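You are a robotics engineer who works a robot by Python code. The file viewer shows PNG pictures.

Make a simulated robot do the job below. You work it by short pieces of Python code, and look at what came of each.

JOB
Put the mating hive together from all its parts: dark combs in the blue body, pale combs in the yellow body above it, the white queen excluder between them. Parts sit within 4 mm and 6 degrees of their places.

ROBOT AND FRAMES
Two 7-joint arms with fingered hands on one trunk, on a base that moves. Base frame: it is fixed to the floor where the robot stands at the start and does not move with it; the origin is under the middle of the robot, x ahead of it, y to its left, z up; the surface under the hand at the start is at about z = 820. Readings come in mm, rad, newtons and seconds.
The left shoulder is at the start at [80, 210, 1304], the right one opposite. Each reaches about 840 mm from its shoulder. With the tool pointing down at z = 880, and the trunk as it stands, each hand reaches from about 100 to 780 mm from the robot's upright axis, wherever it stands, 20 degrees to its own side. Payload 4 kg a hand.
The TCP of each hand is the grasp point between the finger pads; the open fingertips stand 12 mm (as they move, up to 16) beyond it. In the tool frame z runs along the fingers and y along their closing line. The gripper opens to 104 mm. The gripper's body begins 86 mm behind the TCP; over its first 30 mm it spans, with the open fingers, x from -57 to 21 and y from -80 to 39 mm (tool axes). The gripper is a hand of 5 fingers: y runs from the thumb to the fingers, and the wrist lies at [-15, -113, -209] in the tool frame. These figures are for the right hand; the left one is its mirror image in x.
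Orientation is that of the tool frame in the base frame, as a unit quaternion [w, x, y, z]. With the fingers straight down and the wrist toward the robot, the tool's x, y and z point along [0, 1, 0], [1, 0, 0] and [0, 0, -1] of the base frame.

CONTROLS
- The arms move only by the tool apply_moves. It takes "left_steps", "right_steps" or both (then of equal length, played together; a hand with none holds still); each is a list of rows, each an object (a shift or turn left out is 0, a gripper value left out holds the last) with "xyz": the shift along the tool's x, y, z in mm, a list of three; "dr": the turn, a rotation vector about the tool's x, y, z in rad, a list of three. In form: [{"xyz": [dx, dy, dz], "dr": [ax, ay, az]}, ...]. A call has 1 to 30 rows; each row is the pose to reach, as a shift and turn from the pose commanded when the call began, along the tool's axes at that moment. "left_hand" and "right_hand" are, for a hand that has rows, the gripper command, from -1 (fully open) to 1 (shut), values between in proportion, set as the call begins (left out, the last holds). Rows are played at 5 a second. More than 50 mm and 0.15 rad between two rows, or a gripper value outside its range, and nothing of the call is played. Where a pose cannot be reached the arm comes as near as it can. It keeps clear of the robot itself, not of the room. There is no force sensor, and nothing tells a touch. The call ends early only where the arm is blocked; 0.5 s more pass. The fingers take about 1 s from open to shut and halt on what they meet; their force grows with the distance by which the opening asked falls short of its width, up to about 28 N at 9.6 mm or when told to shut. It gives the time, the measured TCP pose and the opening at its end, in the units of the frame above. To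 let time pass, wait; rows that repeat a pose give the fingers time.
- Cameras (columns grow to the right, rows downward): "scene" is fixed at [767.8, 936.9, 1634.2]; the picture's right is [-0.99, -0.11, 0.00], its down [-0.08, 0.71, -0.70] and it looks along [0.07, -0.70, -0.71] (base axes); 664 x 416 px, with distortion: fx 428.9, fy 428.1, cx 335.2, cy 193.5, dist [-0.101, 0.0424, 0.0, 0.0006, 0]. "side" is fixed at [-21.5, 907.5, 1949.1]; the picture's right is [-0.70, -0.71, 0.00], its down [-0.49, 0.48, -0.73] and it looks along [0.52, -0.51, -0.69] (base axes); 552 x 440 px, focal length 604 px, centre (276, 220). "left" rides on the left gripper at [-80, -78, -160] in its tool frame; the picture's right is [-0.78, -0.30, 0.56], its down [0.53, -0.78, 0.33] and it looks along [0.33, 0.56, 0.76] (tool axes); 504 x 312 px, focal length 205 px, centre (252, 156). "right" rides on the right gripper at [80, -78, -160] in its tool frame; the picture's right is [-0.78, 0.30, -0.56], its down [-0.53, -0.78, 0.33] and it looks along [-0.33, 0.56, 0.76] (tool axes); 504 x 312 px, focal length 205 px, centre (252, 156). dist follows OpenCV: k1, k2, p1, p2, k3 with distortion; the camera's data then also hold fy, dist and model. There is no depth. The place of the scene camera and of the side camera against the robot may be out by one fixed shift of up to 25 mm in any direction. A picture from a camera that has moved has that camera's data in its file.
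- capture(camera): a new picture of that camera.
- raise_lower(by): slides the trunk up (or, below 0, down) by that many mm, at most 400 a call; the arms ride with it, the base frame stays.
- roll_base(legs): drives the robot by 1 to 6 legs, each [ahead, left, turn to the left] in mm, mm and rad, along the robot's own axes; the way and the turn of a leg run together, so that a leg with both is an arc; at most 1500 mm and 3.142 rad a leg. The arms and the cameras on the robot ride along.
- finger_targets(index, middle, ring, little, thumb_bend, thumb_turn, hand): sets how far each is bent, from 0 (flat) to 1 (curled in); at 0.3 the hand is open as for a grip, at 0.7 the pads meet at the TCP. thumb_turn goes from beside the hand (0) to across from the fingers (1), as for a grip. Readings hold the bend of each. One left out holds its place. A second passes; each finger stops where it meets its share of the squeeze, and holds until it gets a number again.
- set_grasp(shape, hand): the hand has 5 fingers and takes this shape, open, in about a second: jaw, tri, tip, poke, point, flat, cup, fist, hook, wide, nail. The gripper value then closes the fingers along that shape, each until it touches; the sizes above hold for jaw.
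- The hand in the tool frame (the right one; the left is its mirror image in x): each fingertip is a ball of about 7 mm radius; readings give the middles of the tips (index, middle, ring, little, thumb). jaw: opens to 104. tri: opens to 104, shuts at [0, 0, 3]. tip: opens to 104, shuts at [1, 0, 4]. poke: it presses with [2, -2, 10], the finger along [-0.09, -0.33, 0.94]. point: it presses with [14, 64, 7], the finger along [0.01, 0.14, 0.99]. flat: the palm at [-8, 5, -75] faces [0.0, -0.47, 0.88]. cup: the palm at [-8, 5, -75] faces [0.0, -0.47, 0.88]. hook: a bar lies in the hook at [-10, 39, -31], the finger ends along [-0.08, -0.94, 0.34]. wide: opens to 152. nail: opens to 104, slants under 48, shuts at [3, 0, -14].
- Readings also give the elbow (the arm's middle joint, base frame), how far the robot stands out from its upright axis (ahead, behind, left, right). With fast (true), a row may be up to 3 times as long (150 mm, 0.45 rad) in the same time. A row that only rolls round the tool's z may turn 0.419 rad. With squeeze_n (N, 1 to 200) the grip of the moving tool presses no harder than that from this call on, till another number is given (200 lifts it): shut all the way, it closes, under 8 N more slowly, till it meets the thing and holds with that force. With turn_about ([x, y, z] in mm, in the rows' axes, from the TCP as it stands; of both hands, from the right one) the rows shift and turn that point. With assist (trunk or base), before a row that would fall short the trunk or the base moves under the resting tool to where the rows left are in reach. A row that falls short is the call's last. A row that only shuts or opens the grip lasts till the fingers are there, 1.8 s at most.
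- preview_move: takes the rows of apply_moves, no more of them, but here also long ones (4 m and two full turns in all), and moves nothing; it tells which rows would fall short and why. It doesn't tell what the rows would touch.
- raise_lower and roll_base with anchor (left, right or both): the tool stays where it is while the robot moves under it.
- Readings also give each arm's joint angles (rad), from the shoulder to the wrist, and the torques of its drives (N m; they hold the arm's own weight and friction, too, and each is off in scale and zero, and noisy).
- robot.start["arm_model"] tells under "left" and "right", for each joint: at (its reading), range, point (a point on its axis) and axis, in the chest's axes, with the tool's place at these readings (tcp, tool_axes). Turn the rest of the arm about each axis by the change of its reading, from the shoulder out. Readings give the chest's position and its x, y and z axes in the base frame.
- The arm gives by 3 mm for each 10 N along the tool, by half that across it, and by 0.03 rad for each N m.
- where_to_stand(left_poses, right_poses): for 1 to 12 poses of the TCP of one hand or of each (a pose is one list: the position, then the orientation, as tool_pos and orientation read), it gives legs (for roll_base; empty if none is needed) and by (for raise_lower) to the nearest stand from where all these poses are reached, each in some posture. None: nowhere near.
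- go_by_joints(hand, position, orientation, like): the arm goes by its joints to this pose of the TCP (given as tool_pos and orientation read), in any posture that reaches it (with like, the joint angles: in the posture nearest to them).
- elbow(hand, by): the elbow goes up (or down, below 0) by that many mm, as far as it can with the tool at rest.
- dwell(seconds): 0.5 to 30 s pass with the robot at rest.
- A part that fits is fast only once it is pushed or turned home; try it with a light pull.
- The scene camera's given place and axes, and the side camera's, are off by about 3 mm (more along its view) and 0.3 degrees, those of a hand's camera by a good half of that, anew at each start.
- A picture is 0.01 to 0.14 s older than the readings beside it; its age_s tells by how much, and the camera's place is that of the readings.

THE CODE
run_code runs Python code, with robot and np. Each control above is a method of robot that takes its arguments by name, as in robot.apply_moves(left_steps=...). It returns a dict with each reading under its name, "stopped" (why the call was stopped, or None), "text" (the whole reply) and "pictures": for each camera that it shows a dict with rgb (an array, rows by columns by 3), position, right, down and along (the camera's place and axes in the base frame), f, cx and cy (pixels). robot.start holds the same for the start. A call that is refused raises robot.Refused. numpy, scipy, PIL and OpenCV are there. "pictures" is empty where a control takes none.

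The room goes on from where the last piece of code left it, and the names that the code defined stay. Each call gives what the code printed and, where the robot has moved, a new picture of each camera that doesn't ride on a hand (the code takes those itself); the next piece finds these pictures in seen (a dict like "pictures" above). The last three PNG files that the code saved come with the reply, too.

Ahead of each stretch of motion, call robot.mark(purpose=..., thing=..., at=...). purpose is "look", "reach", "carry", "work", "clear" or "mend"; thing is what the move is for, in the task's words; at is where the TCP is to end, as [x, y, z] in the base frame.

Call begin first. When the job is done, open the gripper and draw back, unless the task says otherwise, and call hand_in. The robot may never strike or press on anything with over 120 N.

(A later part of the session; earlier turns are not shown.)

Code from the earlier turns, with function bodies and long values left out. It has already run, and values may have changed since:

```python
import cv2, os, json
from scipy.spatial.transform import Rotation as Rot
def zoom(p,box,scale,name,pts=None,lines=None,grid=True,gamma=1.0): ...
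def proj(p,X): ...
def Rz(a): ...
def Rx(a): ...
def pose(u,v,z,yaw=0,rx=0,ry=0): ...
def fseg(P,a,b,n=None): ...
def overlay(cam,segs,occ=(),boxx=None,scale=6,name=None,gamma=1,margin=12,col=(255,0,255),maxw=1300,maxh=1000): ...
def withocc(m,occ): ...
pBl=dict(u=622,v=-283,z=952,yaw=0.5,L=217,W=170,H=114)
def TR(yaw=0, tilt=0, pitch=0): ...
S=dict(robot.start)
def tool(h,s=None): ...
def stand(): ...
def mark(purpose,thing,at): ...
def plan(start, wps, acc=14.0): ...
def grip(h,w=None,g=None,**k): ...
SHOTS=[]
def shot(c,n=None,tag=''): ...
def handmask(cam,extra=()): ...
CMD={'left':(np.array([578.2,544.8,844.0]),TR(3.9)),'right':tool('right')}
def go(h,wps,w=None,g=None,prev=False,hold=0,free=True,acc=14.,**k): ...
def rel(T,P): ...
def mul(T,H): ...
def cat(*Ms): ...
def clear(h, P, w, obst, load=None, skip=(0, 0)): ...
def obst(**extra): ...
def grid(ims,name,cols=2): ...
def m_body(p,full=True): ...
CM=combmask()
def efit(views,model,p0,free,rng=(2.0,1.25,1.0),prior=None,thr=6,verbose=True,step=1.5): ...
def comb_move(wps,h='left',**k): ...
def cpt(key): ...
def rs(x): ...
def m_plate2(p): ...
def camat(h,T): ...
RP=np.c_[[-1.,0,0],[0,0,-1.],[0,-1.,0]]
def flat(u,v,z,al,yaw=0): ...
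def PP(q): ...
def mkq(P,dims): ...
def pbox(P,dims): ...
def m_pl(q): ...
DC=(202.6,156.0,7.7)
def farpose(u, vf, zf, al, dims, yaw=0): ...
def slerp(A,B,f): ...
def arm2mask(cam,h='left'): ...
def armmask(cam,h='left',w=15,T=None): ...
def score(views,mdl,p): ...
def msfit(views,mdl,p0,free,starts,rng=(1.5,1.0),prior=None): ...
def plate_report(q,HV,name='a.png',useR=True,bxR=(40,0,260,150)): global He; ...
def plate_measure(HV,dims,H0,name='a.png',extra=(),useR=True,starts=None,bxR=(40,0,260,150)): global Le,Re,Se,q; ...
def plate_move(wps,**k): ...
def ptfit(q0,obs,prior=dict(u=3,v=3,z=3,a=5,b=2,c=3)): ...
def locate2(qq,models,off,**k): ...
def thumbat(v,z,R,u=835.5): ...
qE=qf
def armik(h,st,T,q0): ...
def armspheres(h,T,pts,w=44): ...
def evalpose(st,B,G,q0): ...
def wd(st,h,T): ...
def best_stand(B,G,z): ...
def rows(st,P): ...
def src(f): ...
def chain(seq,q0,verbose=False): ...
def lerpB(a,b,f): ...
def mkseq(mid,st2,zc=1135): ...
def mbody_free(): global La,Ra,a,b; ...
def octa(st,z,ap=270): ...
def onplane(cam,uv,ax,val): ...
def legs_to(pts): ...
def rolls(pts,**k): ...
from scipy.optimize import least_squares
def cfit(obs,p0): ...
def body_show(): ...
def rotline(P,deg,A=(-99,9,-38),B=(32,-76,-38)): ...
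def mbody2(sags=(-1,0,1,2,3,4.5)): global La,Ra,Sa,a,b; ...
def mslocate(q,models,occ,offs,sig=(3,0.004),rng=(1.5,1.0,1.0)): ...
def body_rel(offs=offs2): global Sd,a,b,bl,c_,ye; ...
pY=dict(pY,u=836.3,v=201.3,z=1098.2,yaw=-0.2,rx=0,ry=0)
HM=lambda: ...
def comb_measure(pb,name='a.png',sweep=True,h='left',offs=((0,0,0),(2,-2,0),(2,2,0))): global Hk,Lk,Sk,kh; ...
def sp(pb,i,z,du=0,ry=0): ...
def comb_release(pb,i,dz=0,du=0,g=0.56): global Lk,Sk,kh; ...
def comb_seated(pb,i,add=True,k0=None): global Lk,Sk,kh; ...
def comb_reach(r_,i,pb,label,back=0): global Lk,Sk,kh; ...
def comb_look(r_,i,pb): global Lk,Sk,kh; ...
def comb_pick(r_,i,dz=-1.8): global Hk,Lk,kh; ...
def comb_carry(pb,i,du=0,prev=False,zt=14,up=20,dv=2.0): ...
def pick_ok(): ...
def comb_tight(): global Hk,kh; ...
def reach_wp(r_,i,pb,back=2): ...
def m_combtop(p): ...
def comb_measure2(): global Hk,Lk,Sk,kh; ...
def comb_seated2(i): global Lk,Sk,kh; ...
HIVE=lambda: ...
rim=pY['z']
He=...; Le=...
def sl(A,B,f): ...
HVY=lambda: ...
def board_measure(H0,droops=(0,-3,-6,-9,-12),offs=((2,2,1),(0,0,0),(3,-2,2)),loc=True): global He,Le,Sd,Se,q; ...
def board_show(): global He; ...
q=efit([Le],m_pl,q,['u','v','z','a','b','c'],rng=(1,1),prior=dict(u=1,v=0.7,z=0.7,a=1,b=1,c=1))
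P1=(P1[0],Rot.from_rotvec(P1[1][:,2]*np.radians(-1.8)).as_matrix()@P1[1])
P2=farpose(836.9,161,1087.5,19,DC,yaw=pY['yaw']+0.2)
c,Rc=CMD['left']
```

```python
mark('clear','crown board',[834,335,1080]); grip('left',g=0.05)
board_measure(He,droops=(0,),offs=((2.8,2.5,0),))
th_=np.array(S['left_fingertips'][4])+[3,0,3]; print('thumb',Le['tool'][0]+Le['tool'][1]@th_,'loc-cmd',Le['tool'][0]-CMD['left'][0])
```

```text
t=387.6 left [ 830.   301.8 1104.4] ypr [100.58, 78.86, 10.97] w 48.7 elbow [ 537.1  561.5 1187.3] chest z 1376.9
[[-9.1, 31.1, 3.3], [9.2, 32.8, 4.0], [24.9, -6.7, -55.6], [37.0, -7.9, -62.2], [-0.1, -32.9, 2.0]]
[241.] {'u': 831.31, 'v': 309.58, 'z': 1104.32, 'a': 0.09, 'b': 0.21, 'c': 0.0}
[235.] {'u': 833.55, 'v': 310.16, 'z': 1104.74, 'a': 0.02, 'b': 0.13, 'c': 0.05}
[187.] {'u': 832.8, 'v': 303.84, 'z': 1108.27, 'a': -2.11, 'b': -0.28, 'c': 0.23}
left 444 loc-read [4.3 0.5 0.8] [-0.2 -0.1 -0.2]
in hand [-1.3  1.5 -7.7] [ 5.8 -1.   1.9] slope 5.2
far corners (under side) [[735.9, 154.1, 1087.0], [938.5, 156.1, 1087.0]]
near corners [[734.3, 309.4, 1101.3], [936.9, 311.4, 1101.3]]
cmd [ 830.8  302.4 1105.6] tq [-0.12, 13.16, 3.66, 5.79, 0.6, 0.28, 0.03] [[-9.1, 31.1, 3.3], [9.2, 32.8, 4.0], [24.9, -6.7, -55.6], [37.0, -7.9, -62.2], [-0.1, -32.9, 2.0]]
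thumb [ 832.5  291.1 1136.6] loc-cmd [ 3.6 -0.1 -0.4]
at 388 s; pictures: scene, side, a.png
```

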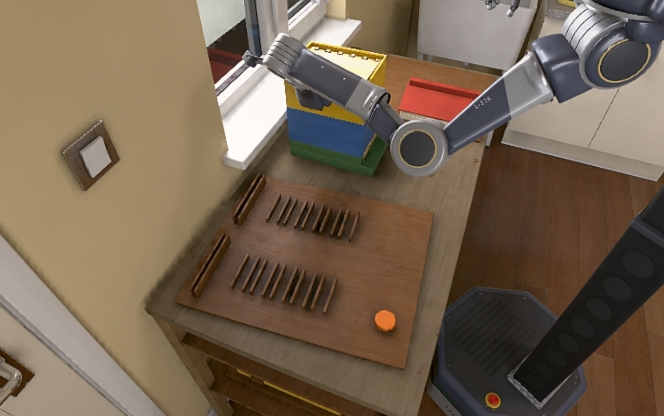

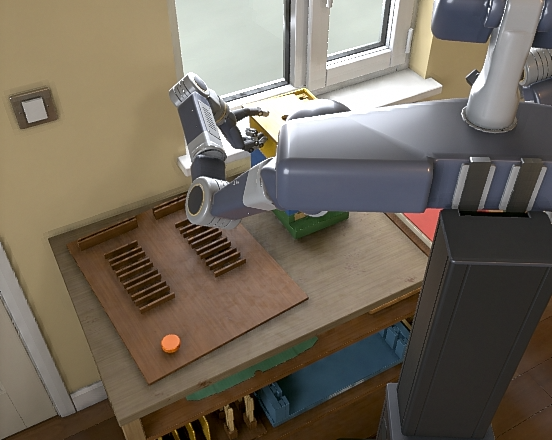

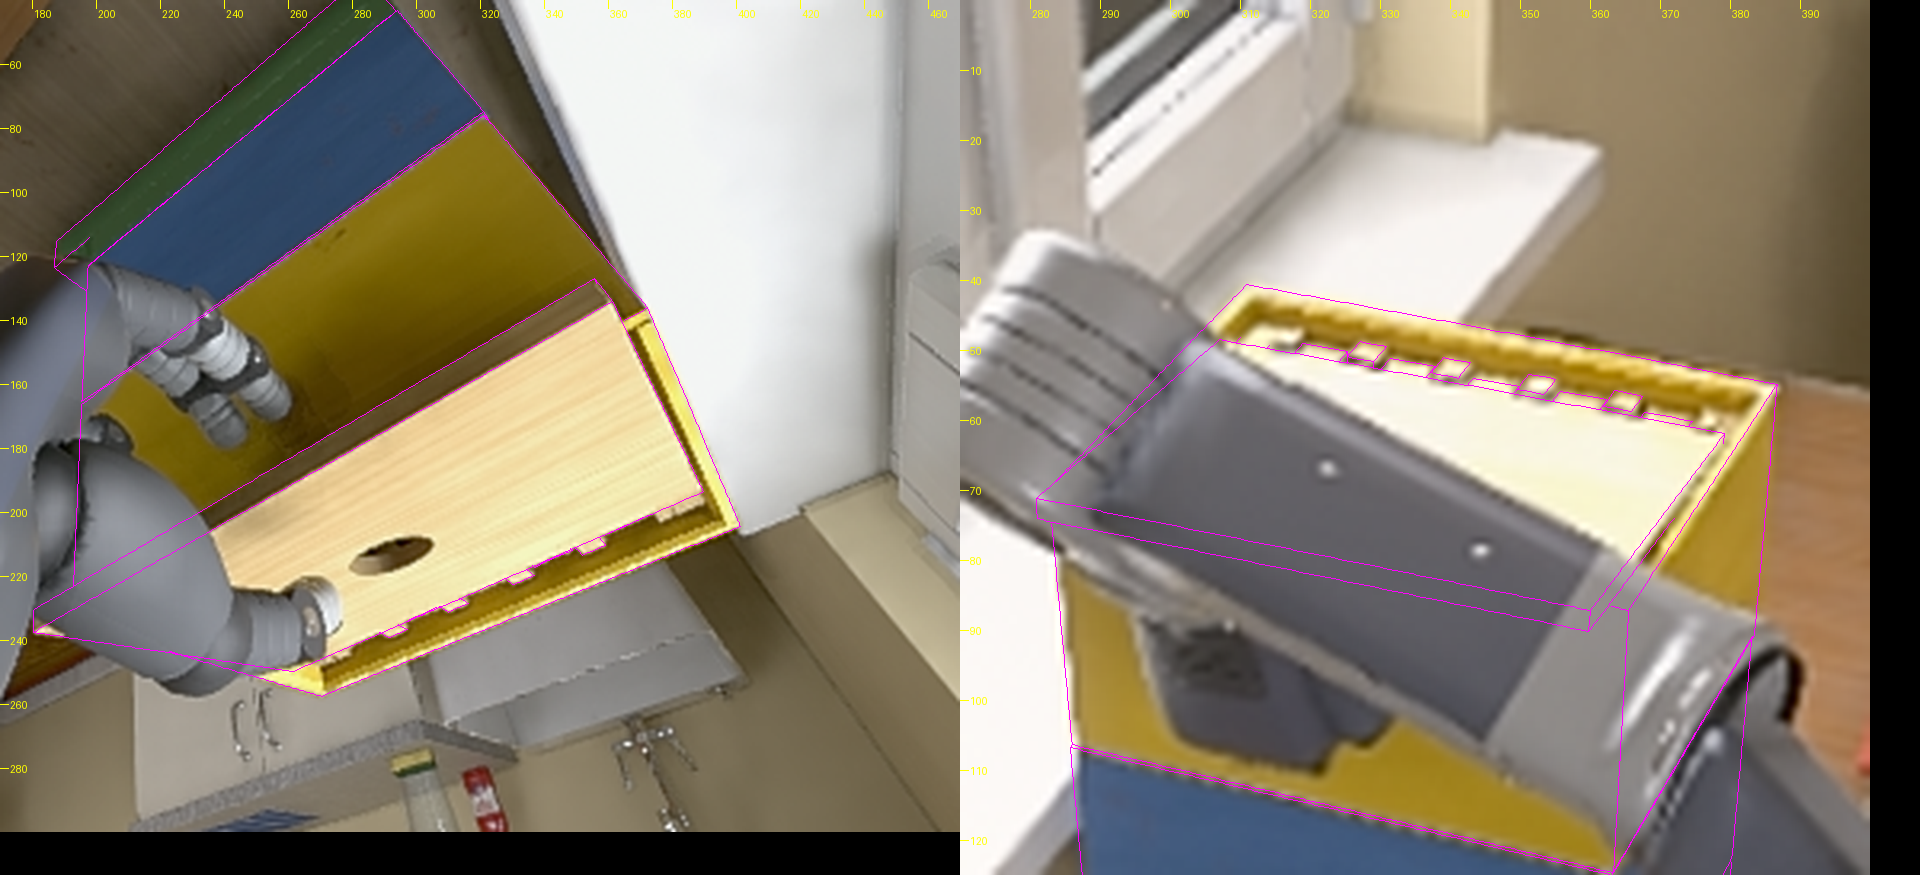

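```python
th_=np.array([-0.1,-32.9,2.7])+[3,0,3]; off=np.array([3,1,-1.0])
Rp=farpose(836,200,1100,15.5,DC)[1]
def TH(v,z): return (np.array([835.8,v,z])-Rp@th_-off,Rp)
wp=[(*TH(326,rim+30),14,8),(*TH(325,rim+9.3),10,4),(*TH(285.5,rim+9.3),6)]
clear('left',plan(CMD['left'],wp),48,obst(**dict(HIVE(),plates=[])))
mark('work','crown board',TH(285.5,rim+9.3)[0]); r=go('left',wp,free=False)
qC=mkq((np.array([836.3,279.5,1089.45]),Rz(np.radians(pY['yaw']))@RP),DC)
Le=shot('left',12); Le['mask']=CM; Se=shot('scene',6); Se['mask']=armmask(Se,'left',48)|arm2mask(Se)
mslocate(Le,HM(),m_pl(qC)[1]+m_pl(qE)[1],((3,1,0),(4,2.5,1)),sig=(2,0.003),rng=(2.5,1.5,1))
print('thumb',Le['tool'][0]+Le['tool'][1]@(np.array(S['left_fingertips'][4])+[3,0,3]),S['left_joint torques'])
M=cat(m_pl(qC),*HM()); grid([overlay(Le,*M,boxx=(170,60,470,312),scale=3.2,gamma=1),overlay(Se,*M,boxx=(270,0,400,125),scale=7,gamma=1)],'a.png')
```

```text
12 rows; clearance: {('yellow', 'hand'): (1.4, 10.5), ('combs', 'hand'): (19.0, 11)}
t=390.4 left [ 836.1  300.4 1077.7] ypr [90.03, 74.41, 0.08] w 48.8 elbow [ 534.5  557.  1187.1] chest z 1376.9
left 530 loc-read [4.2 0.9 0.8] [ 0.  -0.1  0. ]
left 530 loc-read [4.2 0.8 0.8] [ 0.  -0.1  0. ]
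thumb [ 837.5  287.5 1108.8] [0.24, 12.7, 3.61, 6.24, 0.47, 0.19, 0.06]
at 390 s; pictures: scene, side, a.png
```

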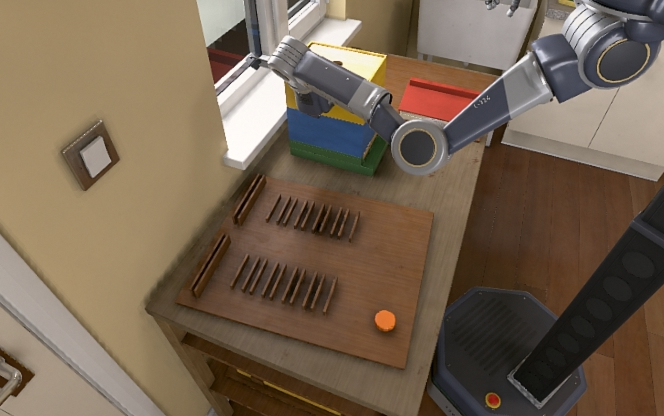

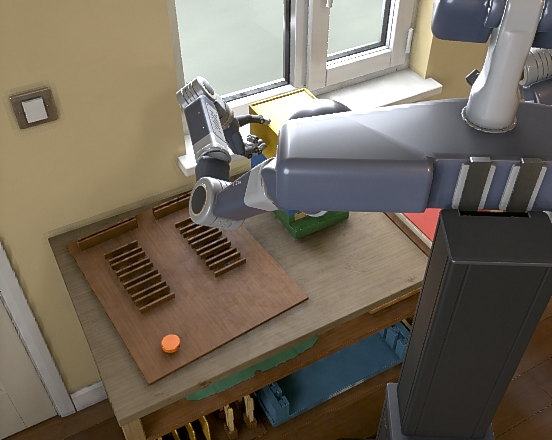

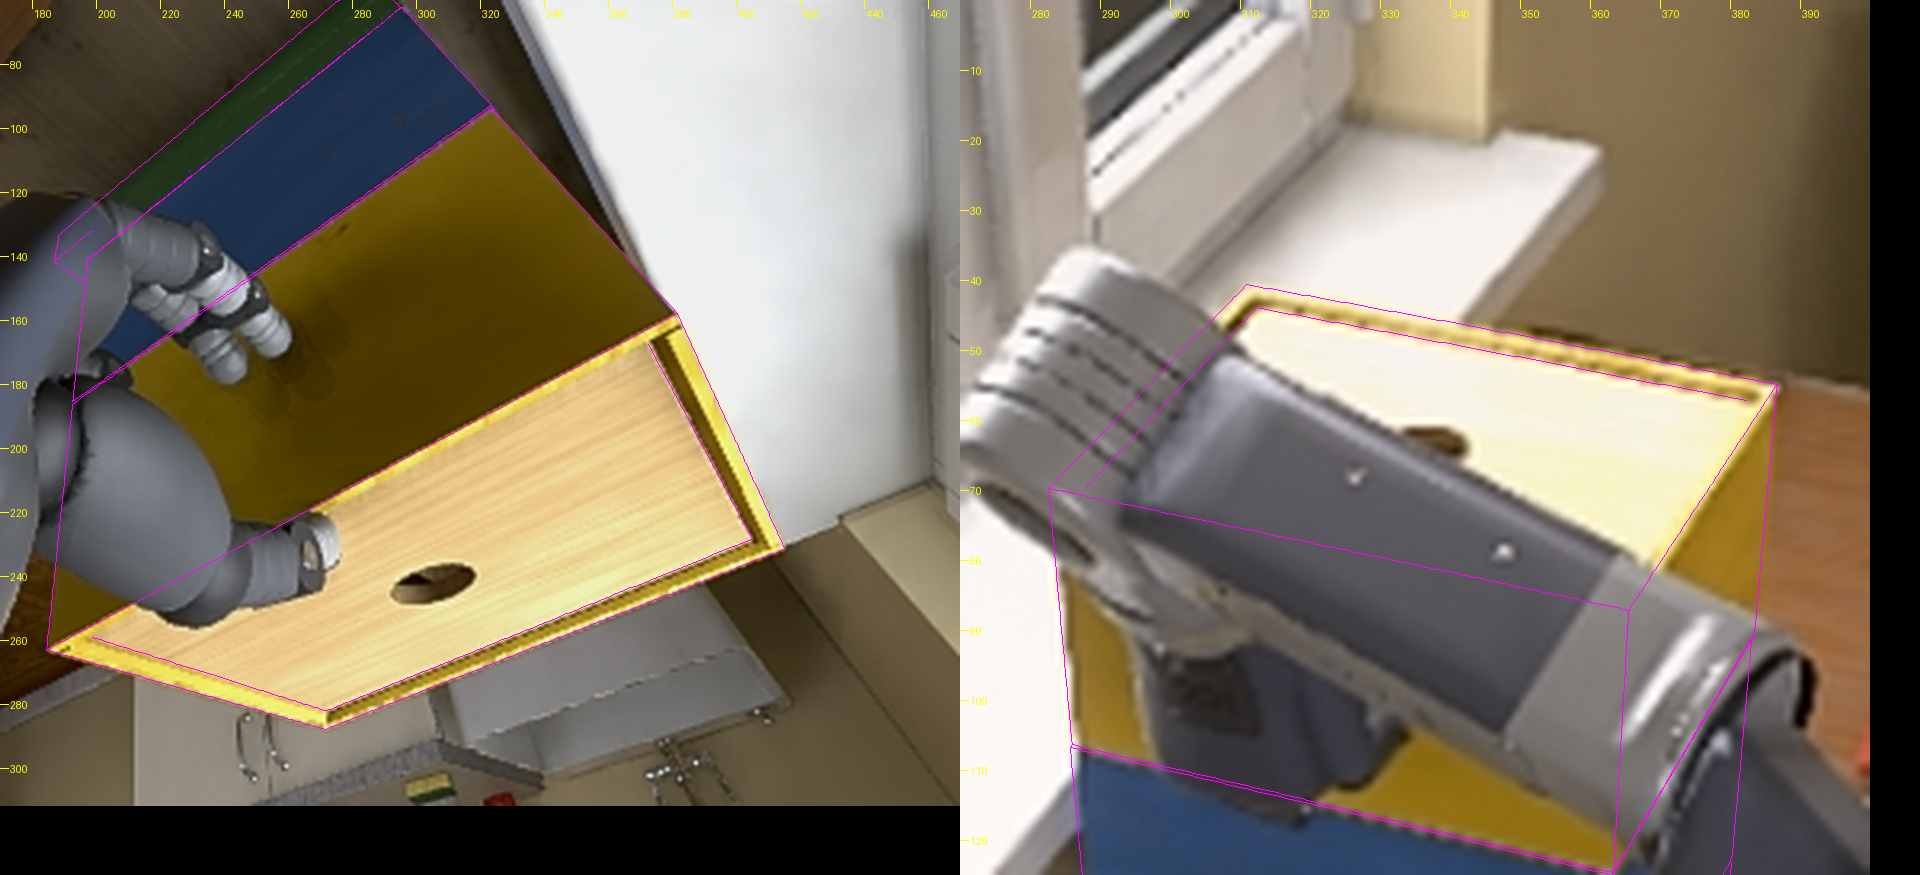

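```python
Sa=shot('scene',12); Sd=shot('side',12)
grid([zoom(Sa,(367,302,403,340),24,None,gamma=.8),zoom(Sd,(152,325,190,363),24,None,gamma=.8)],'a.png')
# earlier hand-camera views of the plug
best=[]
for i,s_ in enumerate(SHOTS):
    if s_['cam'] in('left','right'):
        X=np.array([[531,702,840.]]); d=(X[0]-s_['position'])@s_['along']
        if d>50:
            uv=proj(s_,X)[0]
            if 10<uv[0]<494 and 10<uv[1]<302: best.append((round(d),i,s_['cam'],uv.round().tolist(),s_['position'].round().tolist()))
print(sorted(best)[:12])
```

```text
[(170, 26, 'left', [287.0, 249.0], [505.0, 627.0, 1011.0]), (187, 23, 'left', [303.0, 250.0], [507.0, 630.0, 1037.0]), (229, 8, 'left', [155.0, 291.0], [505.0, 458.0, 1004.0]), (230, 9, 'left', [155.0, 290.0], [504.0, 458.0, 1005.0]), (230, 12, 'left', [156.0, 292.0], [507.0, 458.0, 1005.0]), (405, 138, 'right', [149.0, 20.0], [478.0, 316.0, 1195.0]), (405, 141, 'right', [149.0, 20.0], [478.0, 316.0, 1195.0]), (425, 171, 'left', [27.0, 42.0], [921.0, 377.0, 1282.0]), (427, 174, 'left', [27.0, 43.0], [923.0, 377.0, 1284.0]), (427, 177, 'left', [27.0, 43.0], [923.0, 377.0, 1284.0]), (427, 180, 'left', [27.0, 43.0], [923.0, 377.0, 1284.0]), (456, 135, 'right', [135.0, 51.0], [471.0, 306.0, 1253.0])]
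at 390 s; pictures: a.png
```

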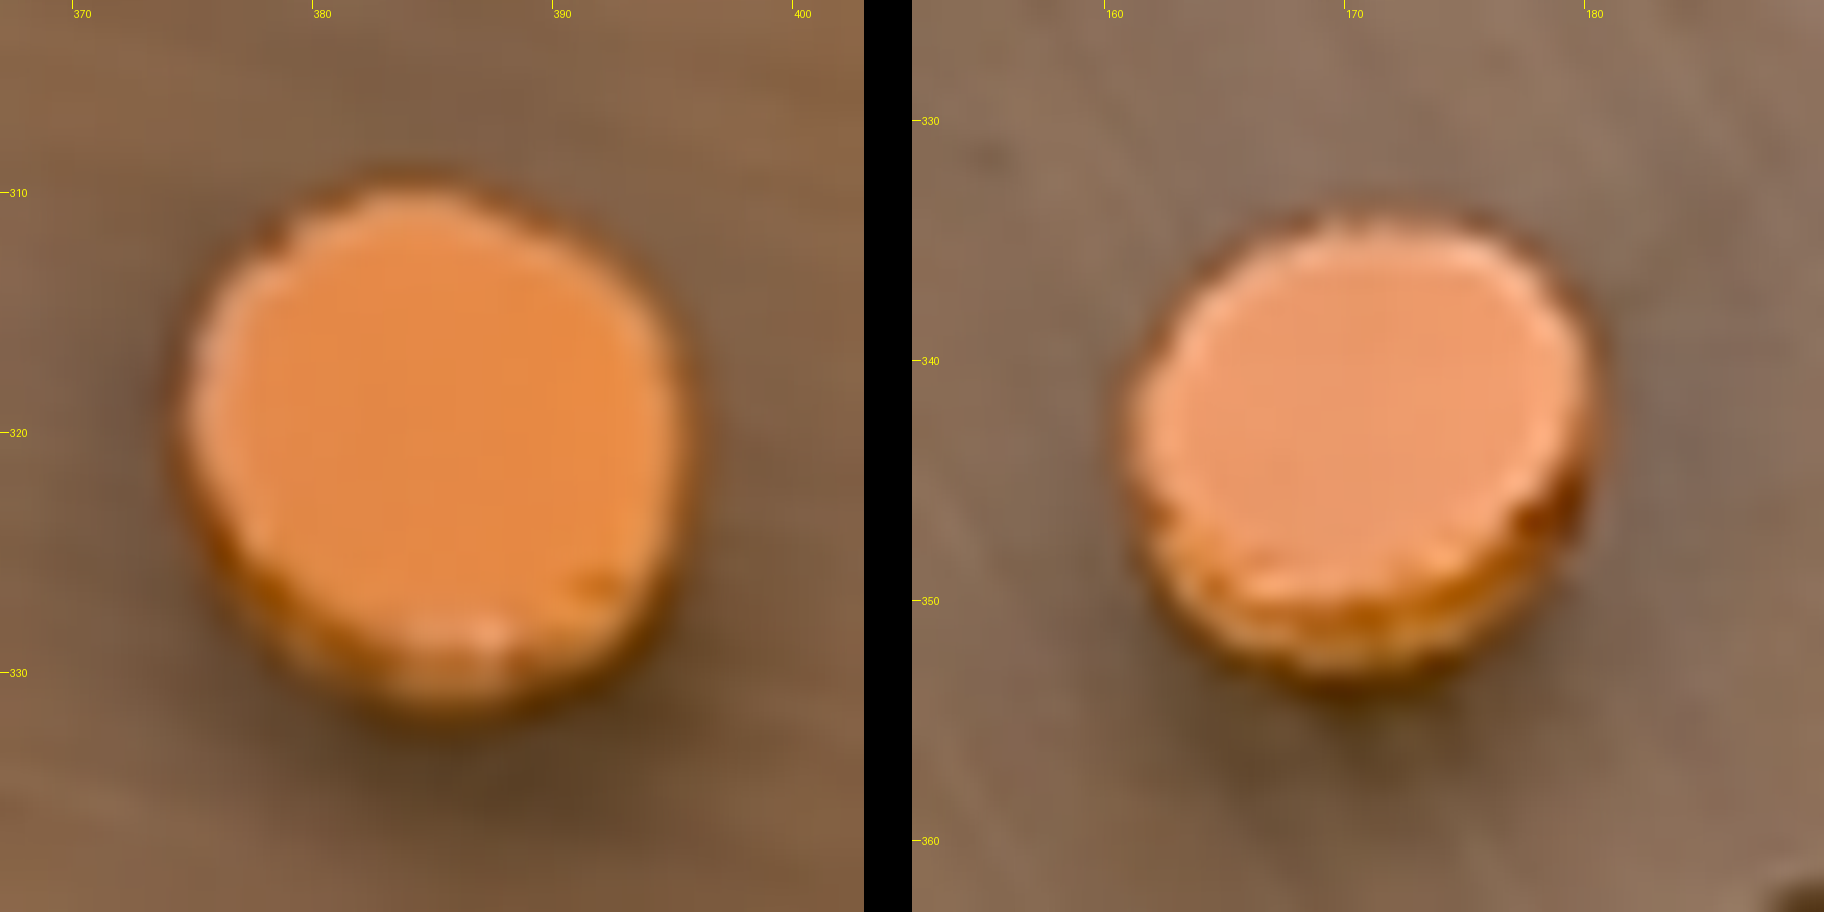

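```python
ims=[]
for i in(26,8,138,135,177):
    s_=SHOTS[i]; uv=proj(s_,np.array([[531,702,838.]]))[0]; hw=42 if i in(26,8) else 24
    x,y=int(uv[0]),int(uv[1]); ims.append(zoom(s_,(x-hw,y-hw,x+hw,y+hw),600/(2*hw),None,gamma=.7))
Lx=shot('left',12); uv=proj(Lx,np.array([[531,702,838.]]))[0]; print(uv); x,y=int(uv[0]),int(uv[1]); ims.append(zoom(Lx,(x-24,y-24,x+24,y+24),12.5,None,gamma=.6))
grid(ims,'a.png',cols=3)
```

```text
[-191.9    7.4]
at 390 s; pictures: a.png
```

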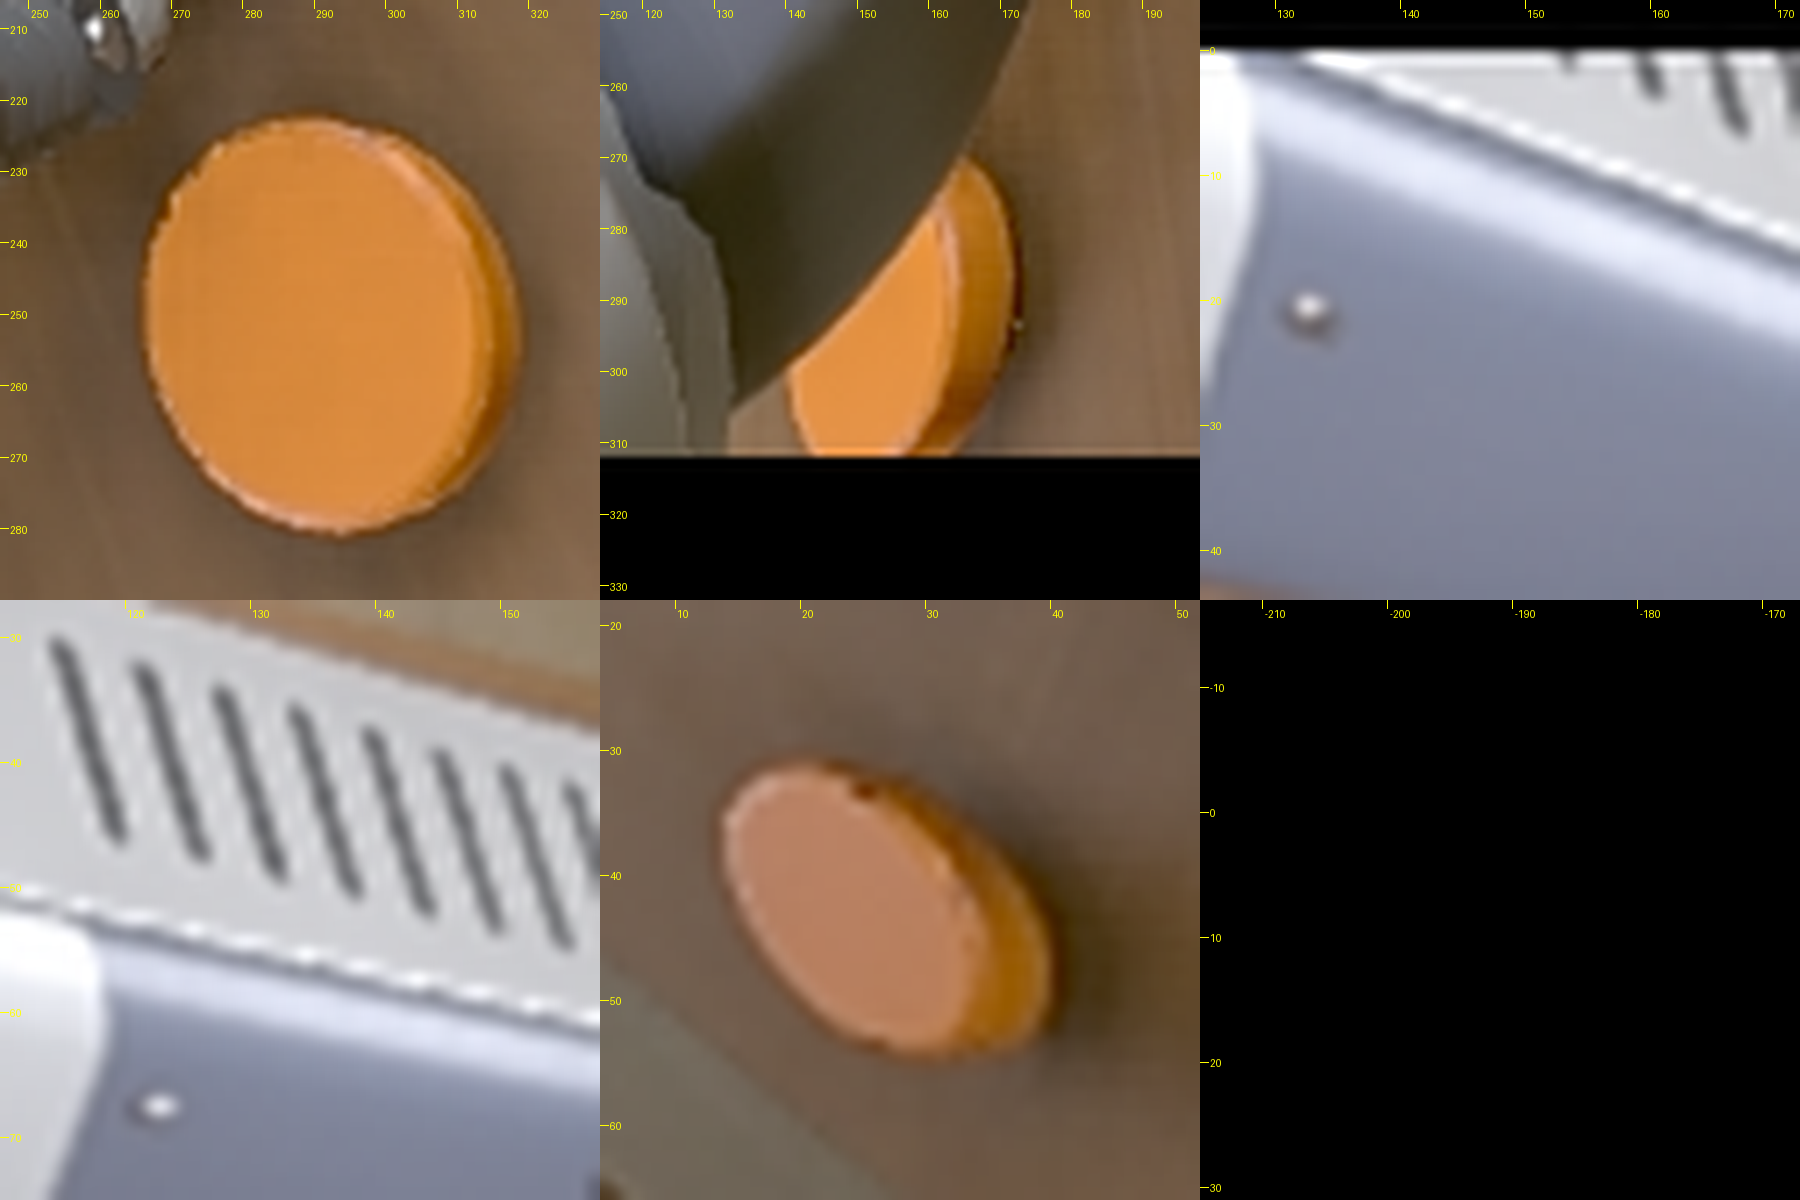

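```python
def ring(P,r,z,n=24,a0=0,a1=360):
    a=np.radians(np.linspace(a0,a1,n+1)); X=np.c_[r*np.cos(a),r*np.sin(a),np.full(n+1,z)]@P[1].T+P[0]; return X
def orange_contour(cam,c0,hw):
    rgb=np.asarray(cam['rgb'],float); x,y=int(c0[0]),int(c0[1]); H,W=rgb.shape[:2]
    x0,y0=max(0,x-hw),max(0,y-hw); sub=rgb[y0:min(H,y+hw),x0:min(W,x+hw)]
    up=cv2.resize(sub,None,fx=8,fy=8,interpolation=cv2.INTER_CUBIC); f=(up[...,0]-up[...,2])
    bg=np.median(np.r_[f[0],f[-1],f[:,0],f[:,-1]]); fg=np.percentile(f,97); m=(f>(bg+fg)/2).astype(np.uint8)
    cs,_=cv2.findContours(m,cv2.RETR_EXTERNAL,cv2.CHAIN_APPROX_NONE); c=max(cs,key=len)[:,0,:].astype(float)
    return (c+0.5)/8+[x0,y0]
import cv2
from scipy.spatial import ConvexHull
def hull_dist(pts,uv):
    h=ConvexHull(pts); return (uv@h.equations[:,:2].T+h.equations[:,2]).max(1)
def plug_sil(cam,P,r,t,ch=1.2): return proj(cam,np.r_[ring(P,r-ch,0,48),ring(P,r,-ch,48),ring(P,r,-t,48)])
views=[(SHOTS[26],40),(SHOTS[23],40),(SHOTS[177],22),(SHOTS[171],22),(Sa,18),(Sd,18)]
CT=[orange_contour(c,proj(c,np.array([[531,702,840.]]))[0],hw)[::6] for c,hw in views]
def rs(x):
    P=pose(*x[:3]); out=[]
    for i,((c,_),ct) in enumerate(zip(views,CT)): out.append(hull_dist(plug_sil(c,P,x[3],x[4]),ct+x[5+2*i:7+2*i])/np.sqrt(len(ct))*8)
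    return np.concatenate(out+[x[5:]/np.repeat([1.8,1.8,.8,.8,.4,.4],2)*0.5])
s_=least_squares(rs,np.r_[531,702,846,21,11,np.zeros(12)],loss='soft_l1',f_scale=0.5); print(s_.x.round(2),np.abs(s_.fun).mean())
xp=s_.x
ims=[]
for i,((c,hw),ct) in enumerate(zip(views,CT)):
    P=pose(*xp[:3]); uv=ct.mean(0); x,y=int(uv[0]),int(uv[1]); o=xp[5+2*i:7+2*i]
    ims.append(zoom(c,(x-hw,y-hw,x+hw,y+hw),300/hw,None,gamma=.7,lines=[list(proj(c,ring(P,xp[3]-1.2,0))-o),list(proj(c,ring(P,xp[3],-xp[4]))-o),(list(proj(c,ring(P,13.5,828.2-xp[2]))-o),(0,255,255))]))
grid(ims,'a.png',cols=3)
```

```text
[529.1 701.7 845.9  20.4   9.9  -2.5   1.5   0.7   2.1  -0.5  -0.2  -0.8  -1.1  -0.   -0.1   0.4   0. ] 0.22393343484258046
at 390 s; pictures: a.png
```

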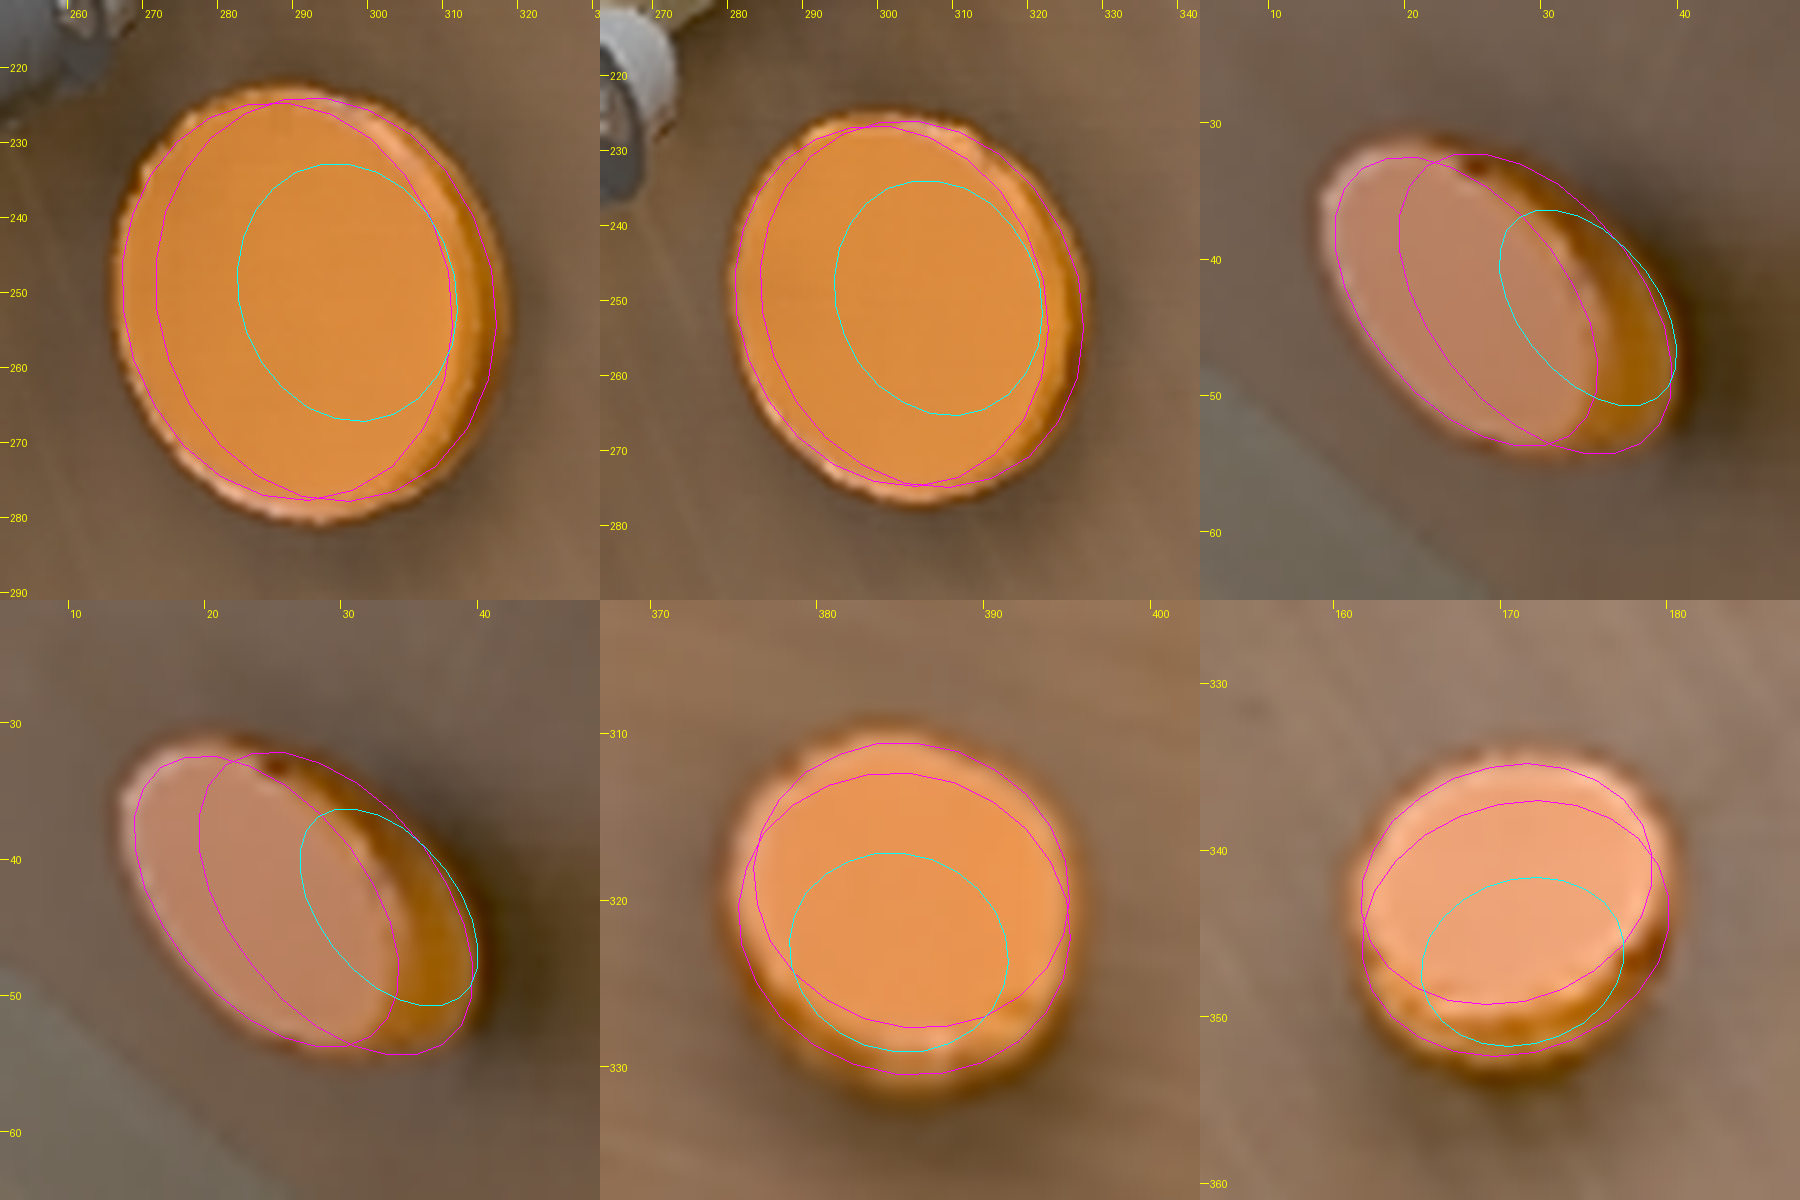

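```python
def m_ring(p,n=20):
    P=pose(p['u'],p['v'],p['z']); X=ring(P,p['r'],0,n); return [fseg((np.zeros(3),np.eye(3)),X[i],X[i+1]) for i in range(n)],[]
qC=efit([Le,Se],withocc(m_pl,m_body(pY)[1]),qC,['u','v','z','b'],rng=(1.5,1,1),prior=dict(u=1,v=1,z=0.5,b=0.5))
def dark_contour(cam,c0,hw):
    rgb=np.asarray(cam['rgb'],float); x,y=int(c0[0]),int(c0[1]); x0,y0=x-hw,y-hw; sub=rgb[y0:y+hw,x0:x+hw].sum(2)
    up=cv2.resize(sub,None,fx=8,fy=8,interpolation=cv2.INTER_CUBIC); bg=np.median(up); m=(up<bg*0.80).astype(np.uint8)
    cs,_=cv2.findContours(m,cv2.RETR_EXTERNAL,cv2.CHAIN_APPROX_NONE); c=min([c for c in cs if len(c)>80],key=lambda c:np.linalg.norm(c[:,0].mean(0)-8*hw))[:,0,:].astype(float)
    return (c+0.5)/8+[x0,y0]
ct=dark_contour(Le,proj(Le,np.array([[836.3,201.5,1093.3]]))[0],20)[::4]
s_=least_squares(lambda x:hull_dist(proj(Le,ring(pose(x[0],x[1],1093.3),x[2],0,48)),ct),[836,201,14],loss='soft_l1',f_scale=0.3); print('hole',s_.x,np.abs(s_.fun).mean(),'board centre',PP(qC)[0]+PP(qC)[1]@[0,0,78])
zoom(Le,(280,225,330,260),20,'a.png',lines=[list(proj(Le,ring(pose(s_.x[0],s_.x[1],1093.3),s_.x[2],0,48)))])
pP=np.array([529.3,701.8,846.5])
HIVE=lambda: dict(blue=m_body(pBl)[1],yellow=m_body(pY)[1],crown=m_pl(qC)[1],plates=[])
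c,Rc=CMD['left']; gP=(pP+[0,0,1.0],TR(40))
wpP=[(c+[-12,55,0],Rc,24,35),(np.array([640,600,1030.]),sl(Rc,gP[1],0.75),42,90),(gP[0]+[0,0,95],gP[1],38,40),(gP[0]+[0,0,32],gP[1],26)]
P=plan(CMD['left'],wpP); clear('left',P,60,obst(**HIVE()),skip=(1,0)); go('left',wpP,prev=True);
q_=np.array(S['left_joint angles'])
for p_ in P[::4]+[P[-1]]:
    q_,e,pts=armik('left',stand(),p_,q_); print(p_[0].round(),round(e,1),q_.round(2).tolist(),pts[3].round())
```

```text
{'u': 836.71, 'v': 279.25, 'z': 1089.99, 'b': 0.22} [(190, 0.07), (33, 0.32)]
hole [835.6 199.7  16. ] 0.11463902834901979 board centre [ 836.1  201.3 1090. ]
19 rows; clearance: {('yellow', 'hand'): (23.6, 1), ('plug', 'hand'): (20.4, 18), ('crown', 'hand'): (32.3, 1)}
19 rows; every row is in reach
left fingertips at the last pose, as now bent (base frame): [[732.0, 537.0, 875.0], [726.0, 554.0, 875.0], [683.0, 553.0, 934.0], [678.0, 562.0, 941.0], [670.0, 519.0, 876.0]]
[ 834.  309. 1078.] 0.0 [0.96, 1.01, -0.98, 0.93, 1.41, -1.44, 1.86] [ 539.  585. 1210.]
[ 777.  416. 1066.] 0.0 [1.34, 1.1, -1.32, 1.23, 1.44, -1.46, 1.76] [ 492.  672. 1238.]
[ 696.  525. 1045.] 0.0 [1.7, 1.32, -1.72, 1.66, 1.27, -1.31, 1.66] [ 418.  744. 1306.]
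[ 603.  633. 1000.] 4.6 [1.87, 1.7, -2.35, 1.98, 0.74, -0.8, 1.97] [ 377.  760. 1431.]
[530. 702. 911.] 195.6 [1.87, 1.5, -2.57, 1.92, -0.15, -0.83, 2.35] [ 382.  764. 1373.]
[529. 702. 880.] 202.3 [1.87, 1.4, -2.57, 1.83, -0.2, -0.82, 2.35] [ 382.  762. 1344.]
at 390 s; pictures: scene, side, a.png
```

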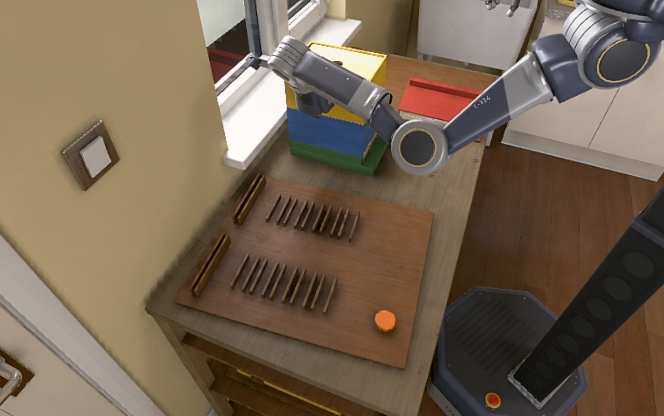

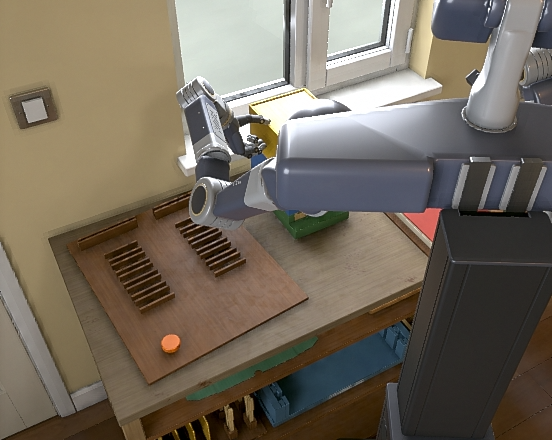

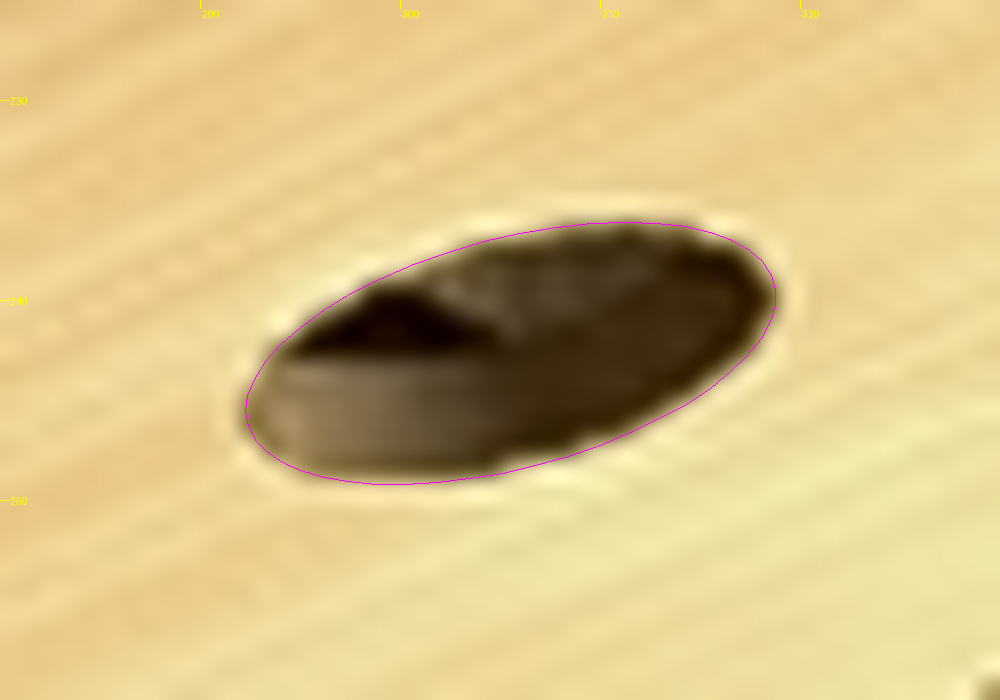

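```python
gP=(pP+[0,0,1.0],TR(15))
wpP=[(c+[-12,55,0],Rc,24,35),(np.array([650,600,1020.]),sl(Rc,gP[1],0.8),42,90),(gP[0]+[0,0,90],gP[1],38,40),(gP[0]+[0,0,30],gP[1],26)]
P=plan(CMD['left'],wpP); clear('left',P,62,obst(**HIVE()),skip=(1,0))
pv=robot.preview_move(left_steps=rows(CMD['left'],P)); print(pv['text'])
if 'every row is in reach' in pv['text']:
    mark('reach','plug',gP[0]); r=go('left',wpP,w=64,squeeze_n=13)
    print(S['left_joint angles'],S['left_fingertips'])
    Lp=shot('left',12); Lp['mask']=handmask('left'); Sp=shot('scene',6)
    uv=proj(Lp,pP[None])[0]; x,y=int(uv[0]),int(uv[1])
    grid([zoom(Lp,(x-70,y-60,x+60,y+60),7,None,gamma=.8,lines=[list(proj(Lp,ring(pose(*pP),20.3,0))),list(proj(Lp,ring(pose(*pP),21.5,-11)))]),zoom(Sp,(345,270,425,345),11,None,gamma=.8)],'a.png')
```

```text
21 rows; clearance: {('table', 'hand'): (44.0, 20), ('yellow', 'hand'): (23.6, 1), ('plug', 'hand'): (19.2, 20), ('crown', 'hand'): (32.4, 1)}
every row is in reach
left fingertips at the last pose, as now bent (base frame): [[731.0, 523.0, 873.0], [732.0, 541.0, 873.0], [693.0, 558.0, 932.0], [693.0, 569.0, 939.0], [667.0, 533.0, 874.0]]
t=395.6 left [530.9 703.3 878. ] ypr [15.05, 0.08, 0.08] w 62.1 elbow [ 285.8  417.4 1086.3] chest z 1378.2
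[1.508, -0.15, 0.162, 1.663, 0.553, -1.119, -0.993] [[-7.6, 38.8, 3.7], [8.6, 38.8, 4.3], [24.9, -6.9, -55.1], [36.3, -7.7, -62.2], [1.0, -39.7, 2.5]]
at 396 s; pictures: scene, side, a.png
```

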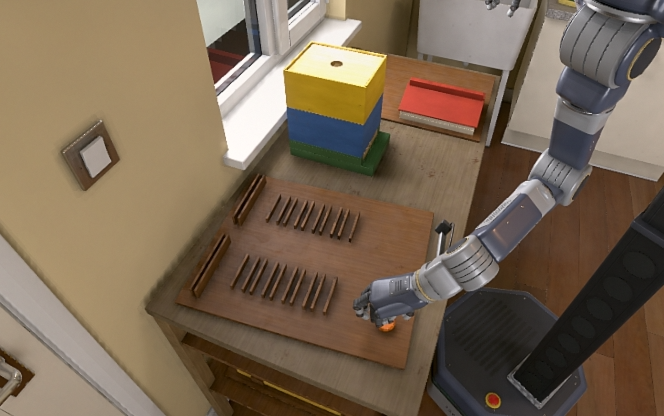

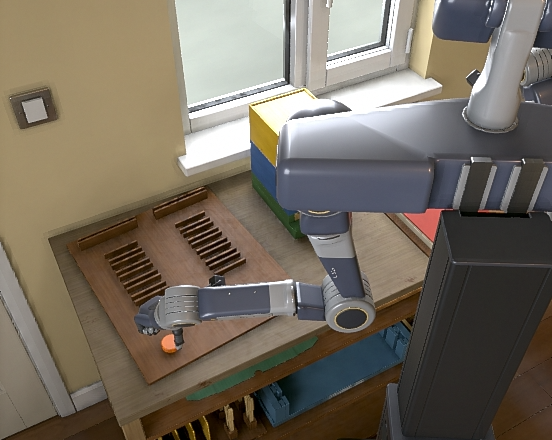

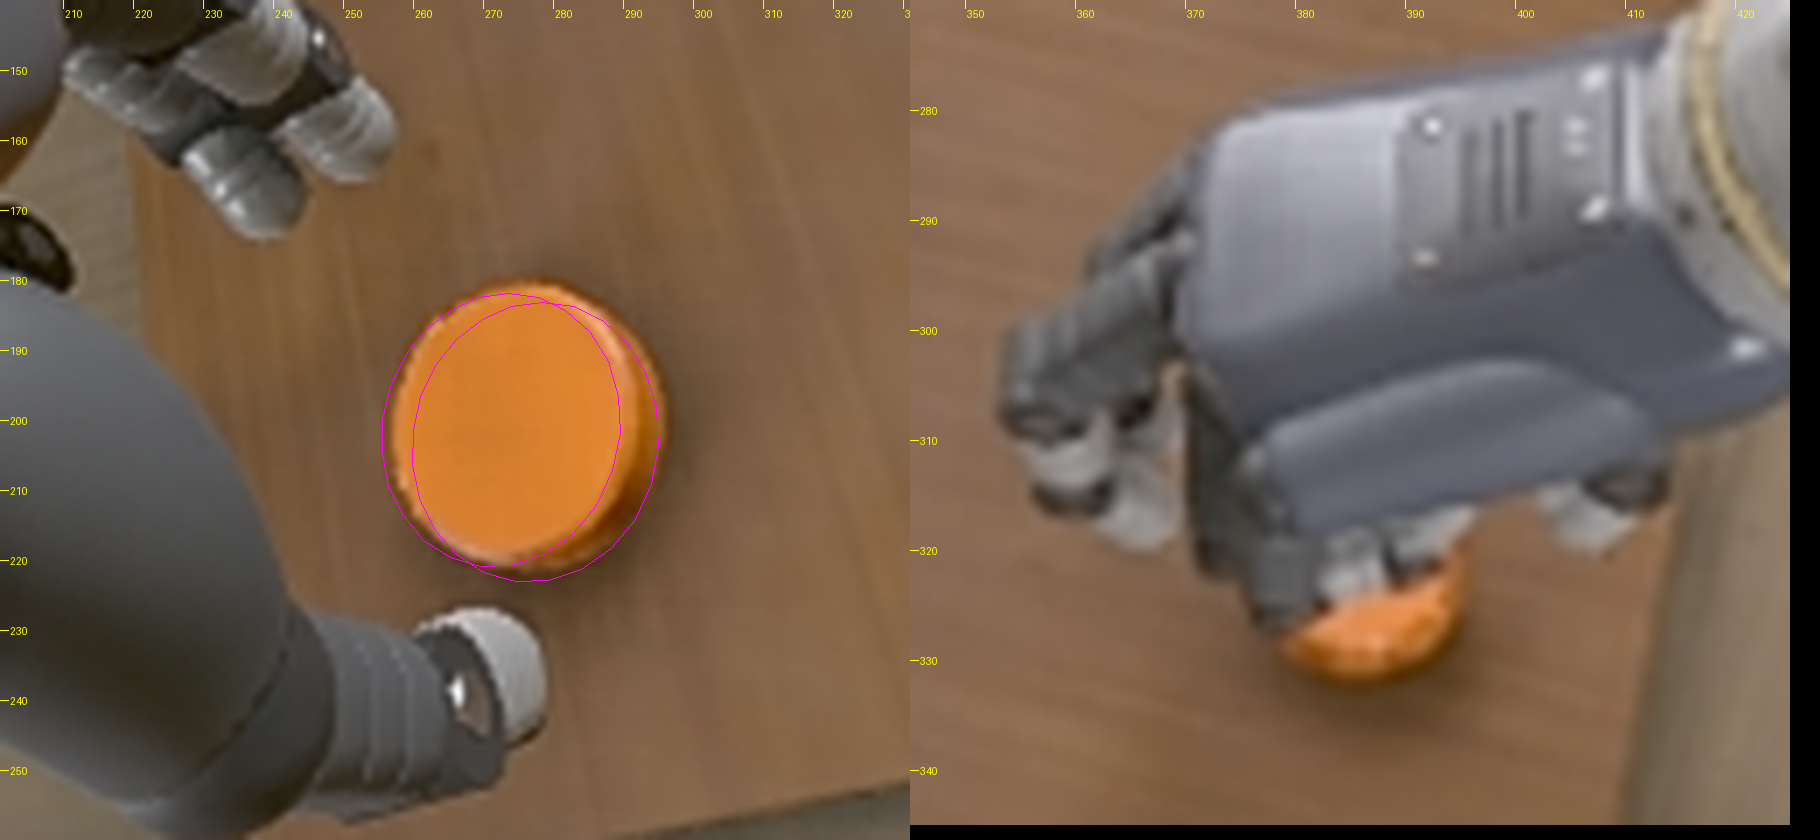

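```python
def m_plug(p,n=20):
    P=pose(p['u'],p['v'],p['z'],0,p.get('rx',0),p.get('ry',0)); return P
def plug_fit(cam,x0,fixz=True,hw=34,mask=None,r=None):
    ct=orange_contour(cam,proj(cam,np.array(x0,float)[None]-[0,0,4])[0],hw)[::5]
    if mask is not None: ct=ct[mask(ct)]
    def rs(x): return np.r_[hull_dist(plug_sil(cam,pose(x[0],x[1],x[2]),x[3],10.4),ct),(x[2]-x0[2])*(20 if fixz else 0.3),(x[3]-20.8)*(0.3 if fixz else 20)]
    s_=least_squares(rs,[*x0,20.8],loss='soft_l1',f_scale=0.3); print('plug',s_.x.round(2),np.abs(s_.fun).mean().round(2)); return s_.x
Lp['tool']=tool('left')
mslocate(Lp,HM()+[m_pl(qC)],[],((0,0,0),(0,0,2)),sig=(1.5,0.002),rng=(2.5,1.5,1))
x=plug_fit(Lp,pP); H=rel(Lp['tool'],pose(*x[:3]))[0]; print('in hand',H)
c,Rc=CMD['left']; dxy=Rc@np.array([H[0]-3,H[1]+0.5,0]); rd=tool('left')[0]
tgt=c+[dxy[0],dxy[1],846.2-rd[2]]; print(tgt,rd,c)
```

```text
left 0 loc-read [0. 0. 0.] [0. 0. 0.]
left 0 loc-read [0. 0. 2.] [0. 0. 0.]
plug [531.1 700.4 846.5  19.9] 0.45
in hand [-2.9 -0.5 31.5]
[531.2 696.5 845.8] [530.9 703.3 878. ] [529.7 702.2 877.6]
at 396 s; pictures: none, as the robot has not moved
```

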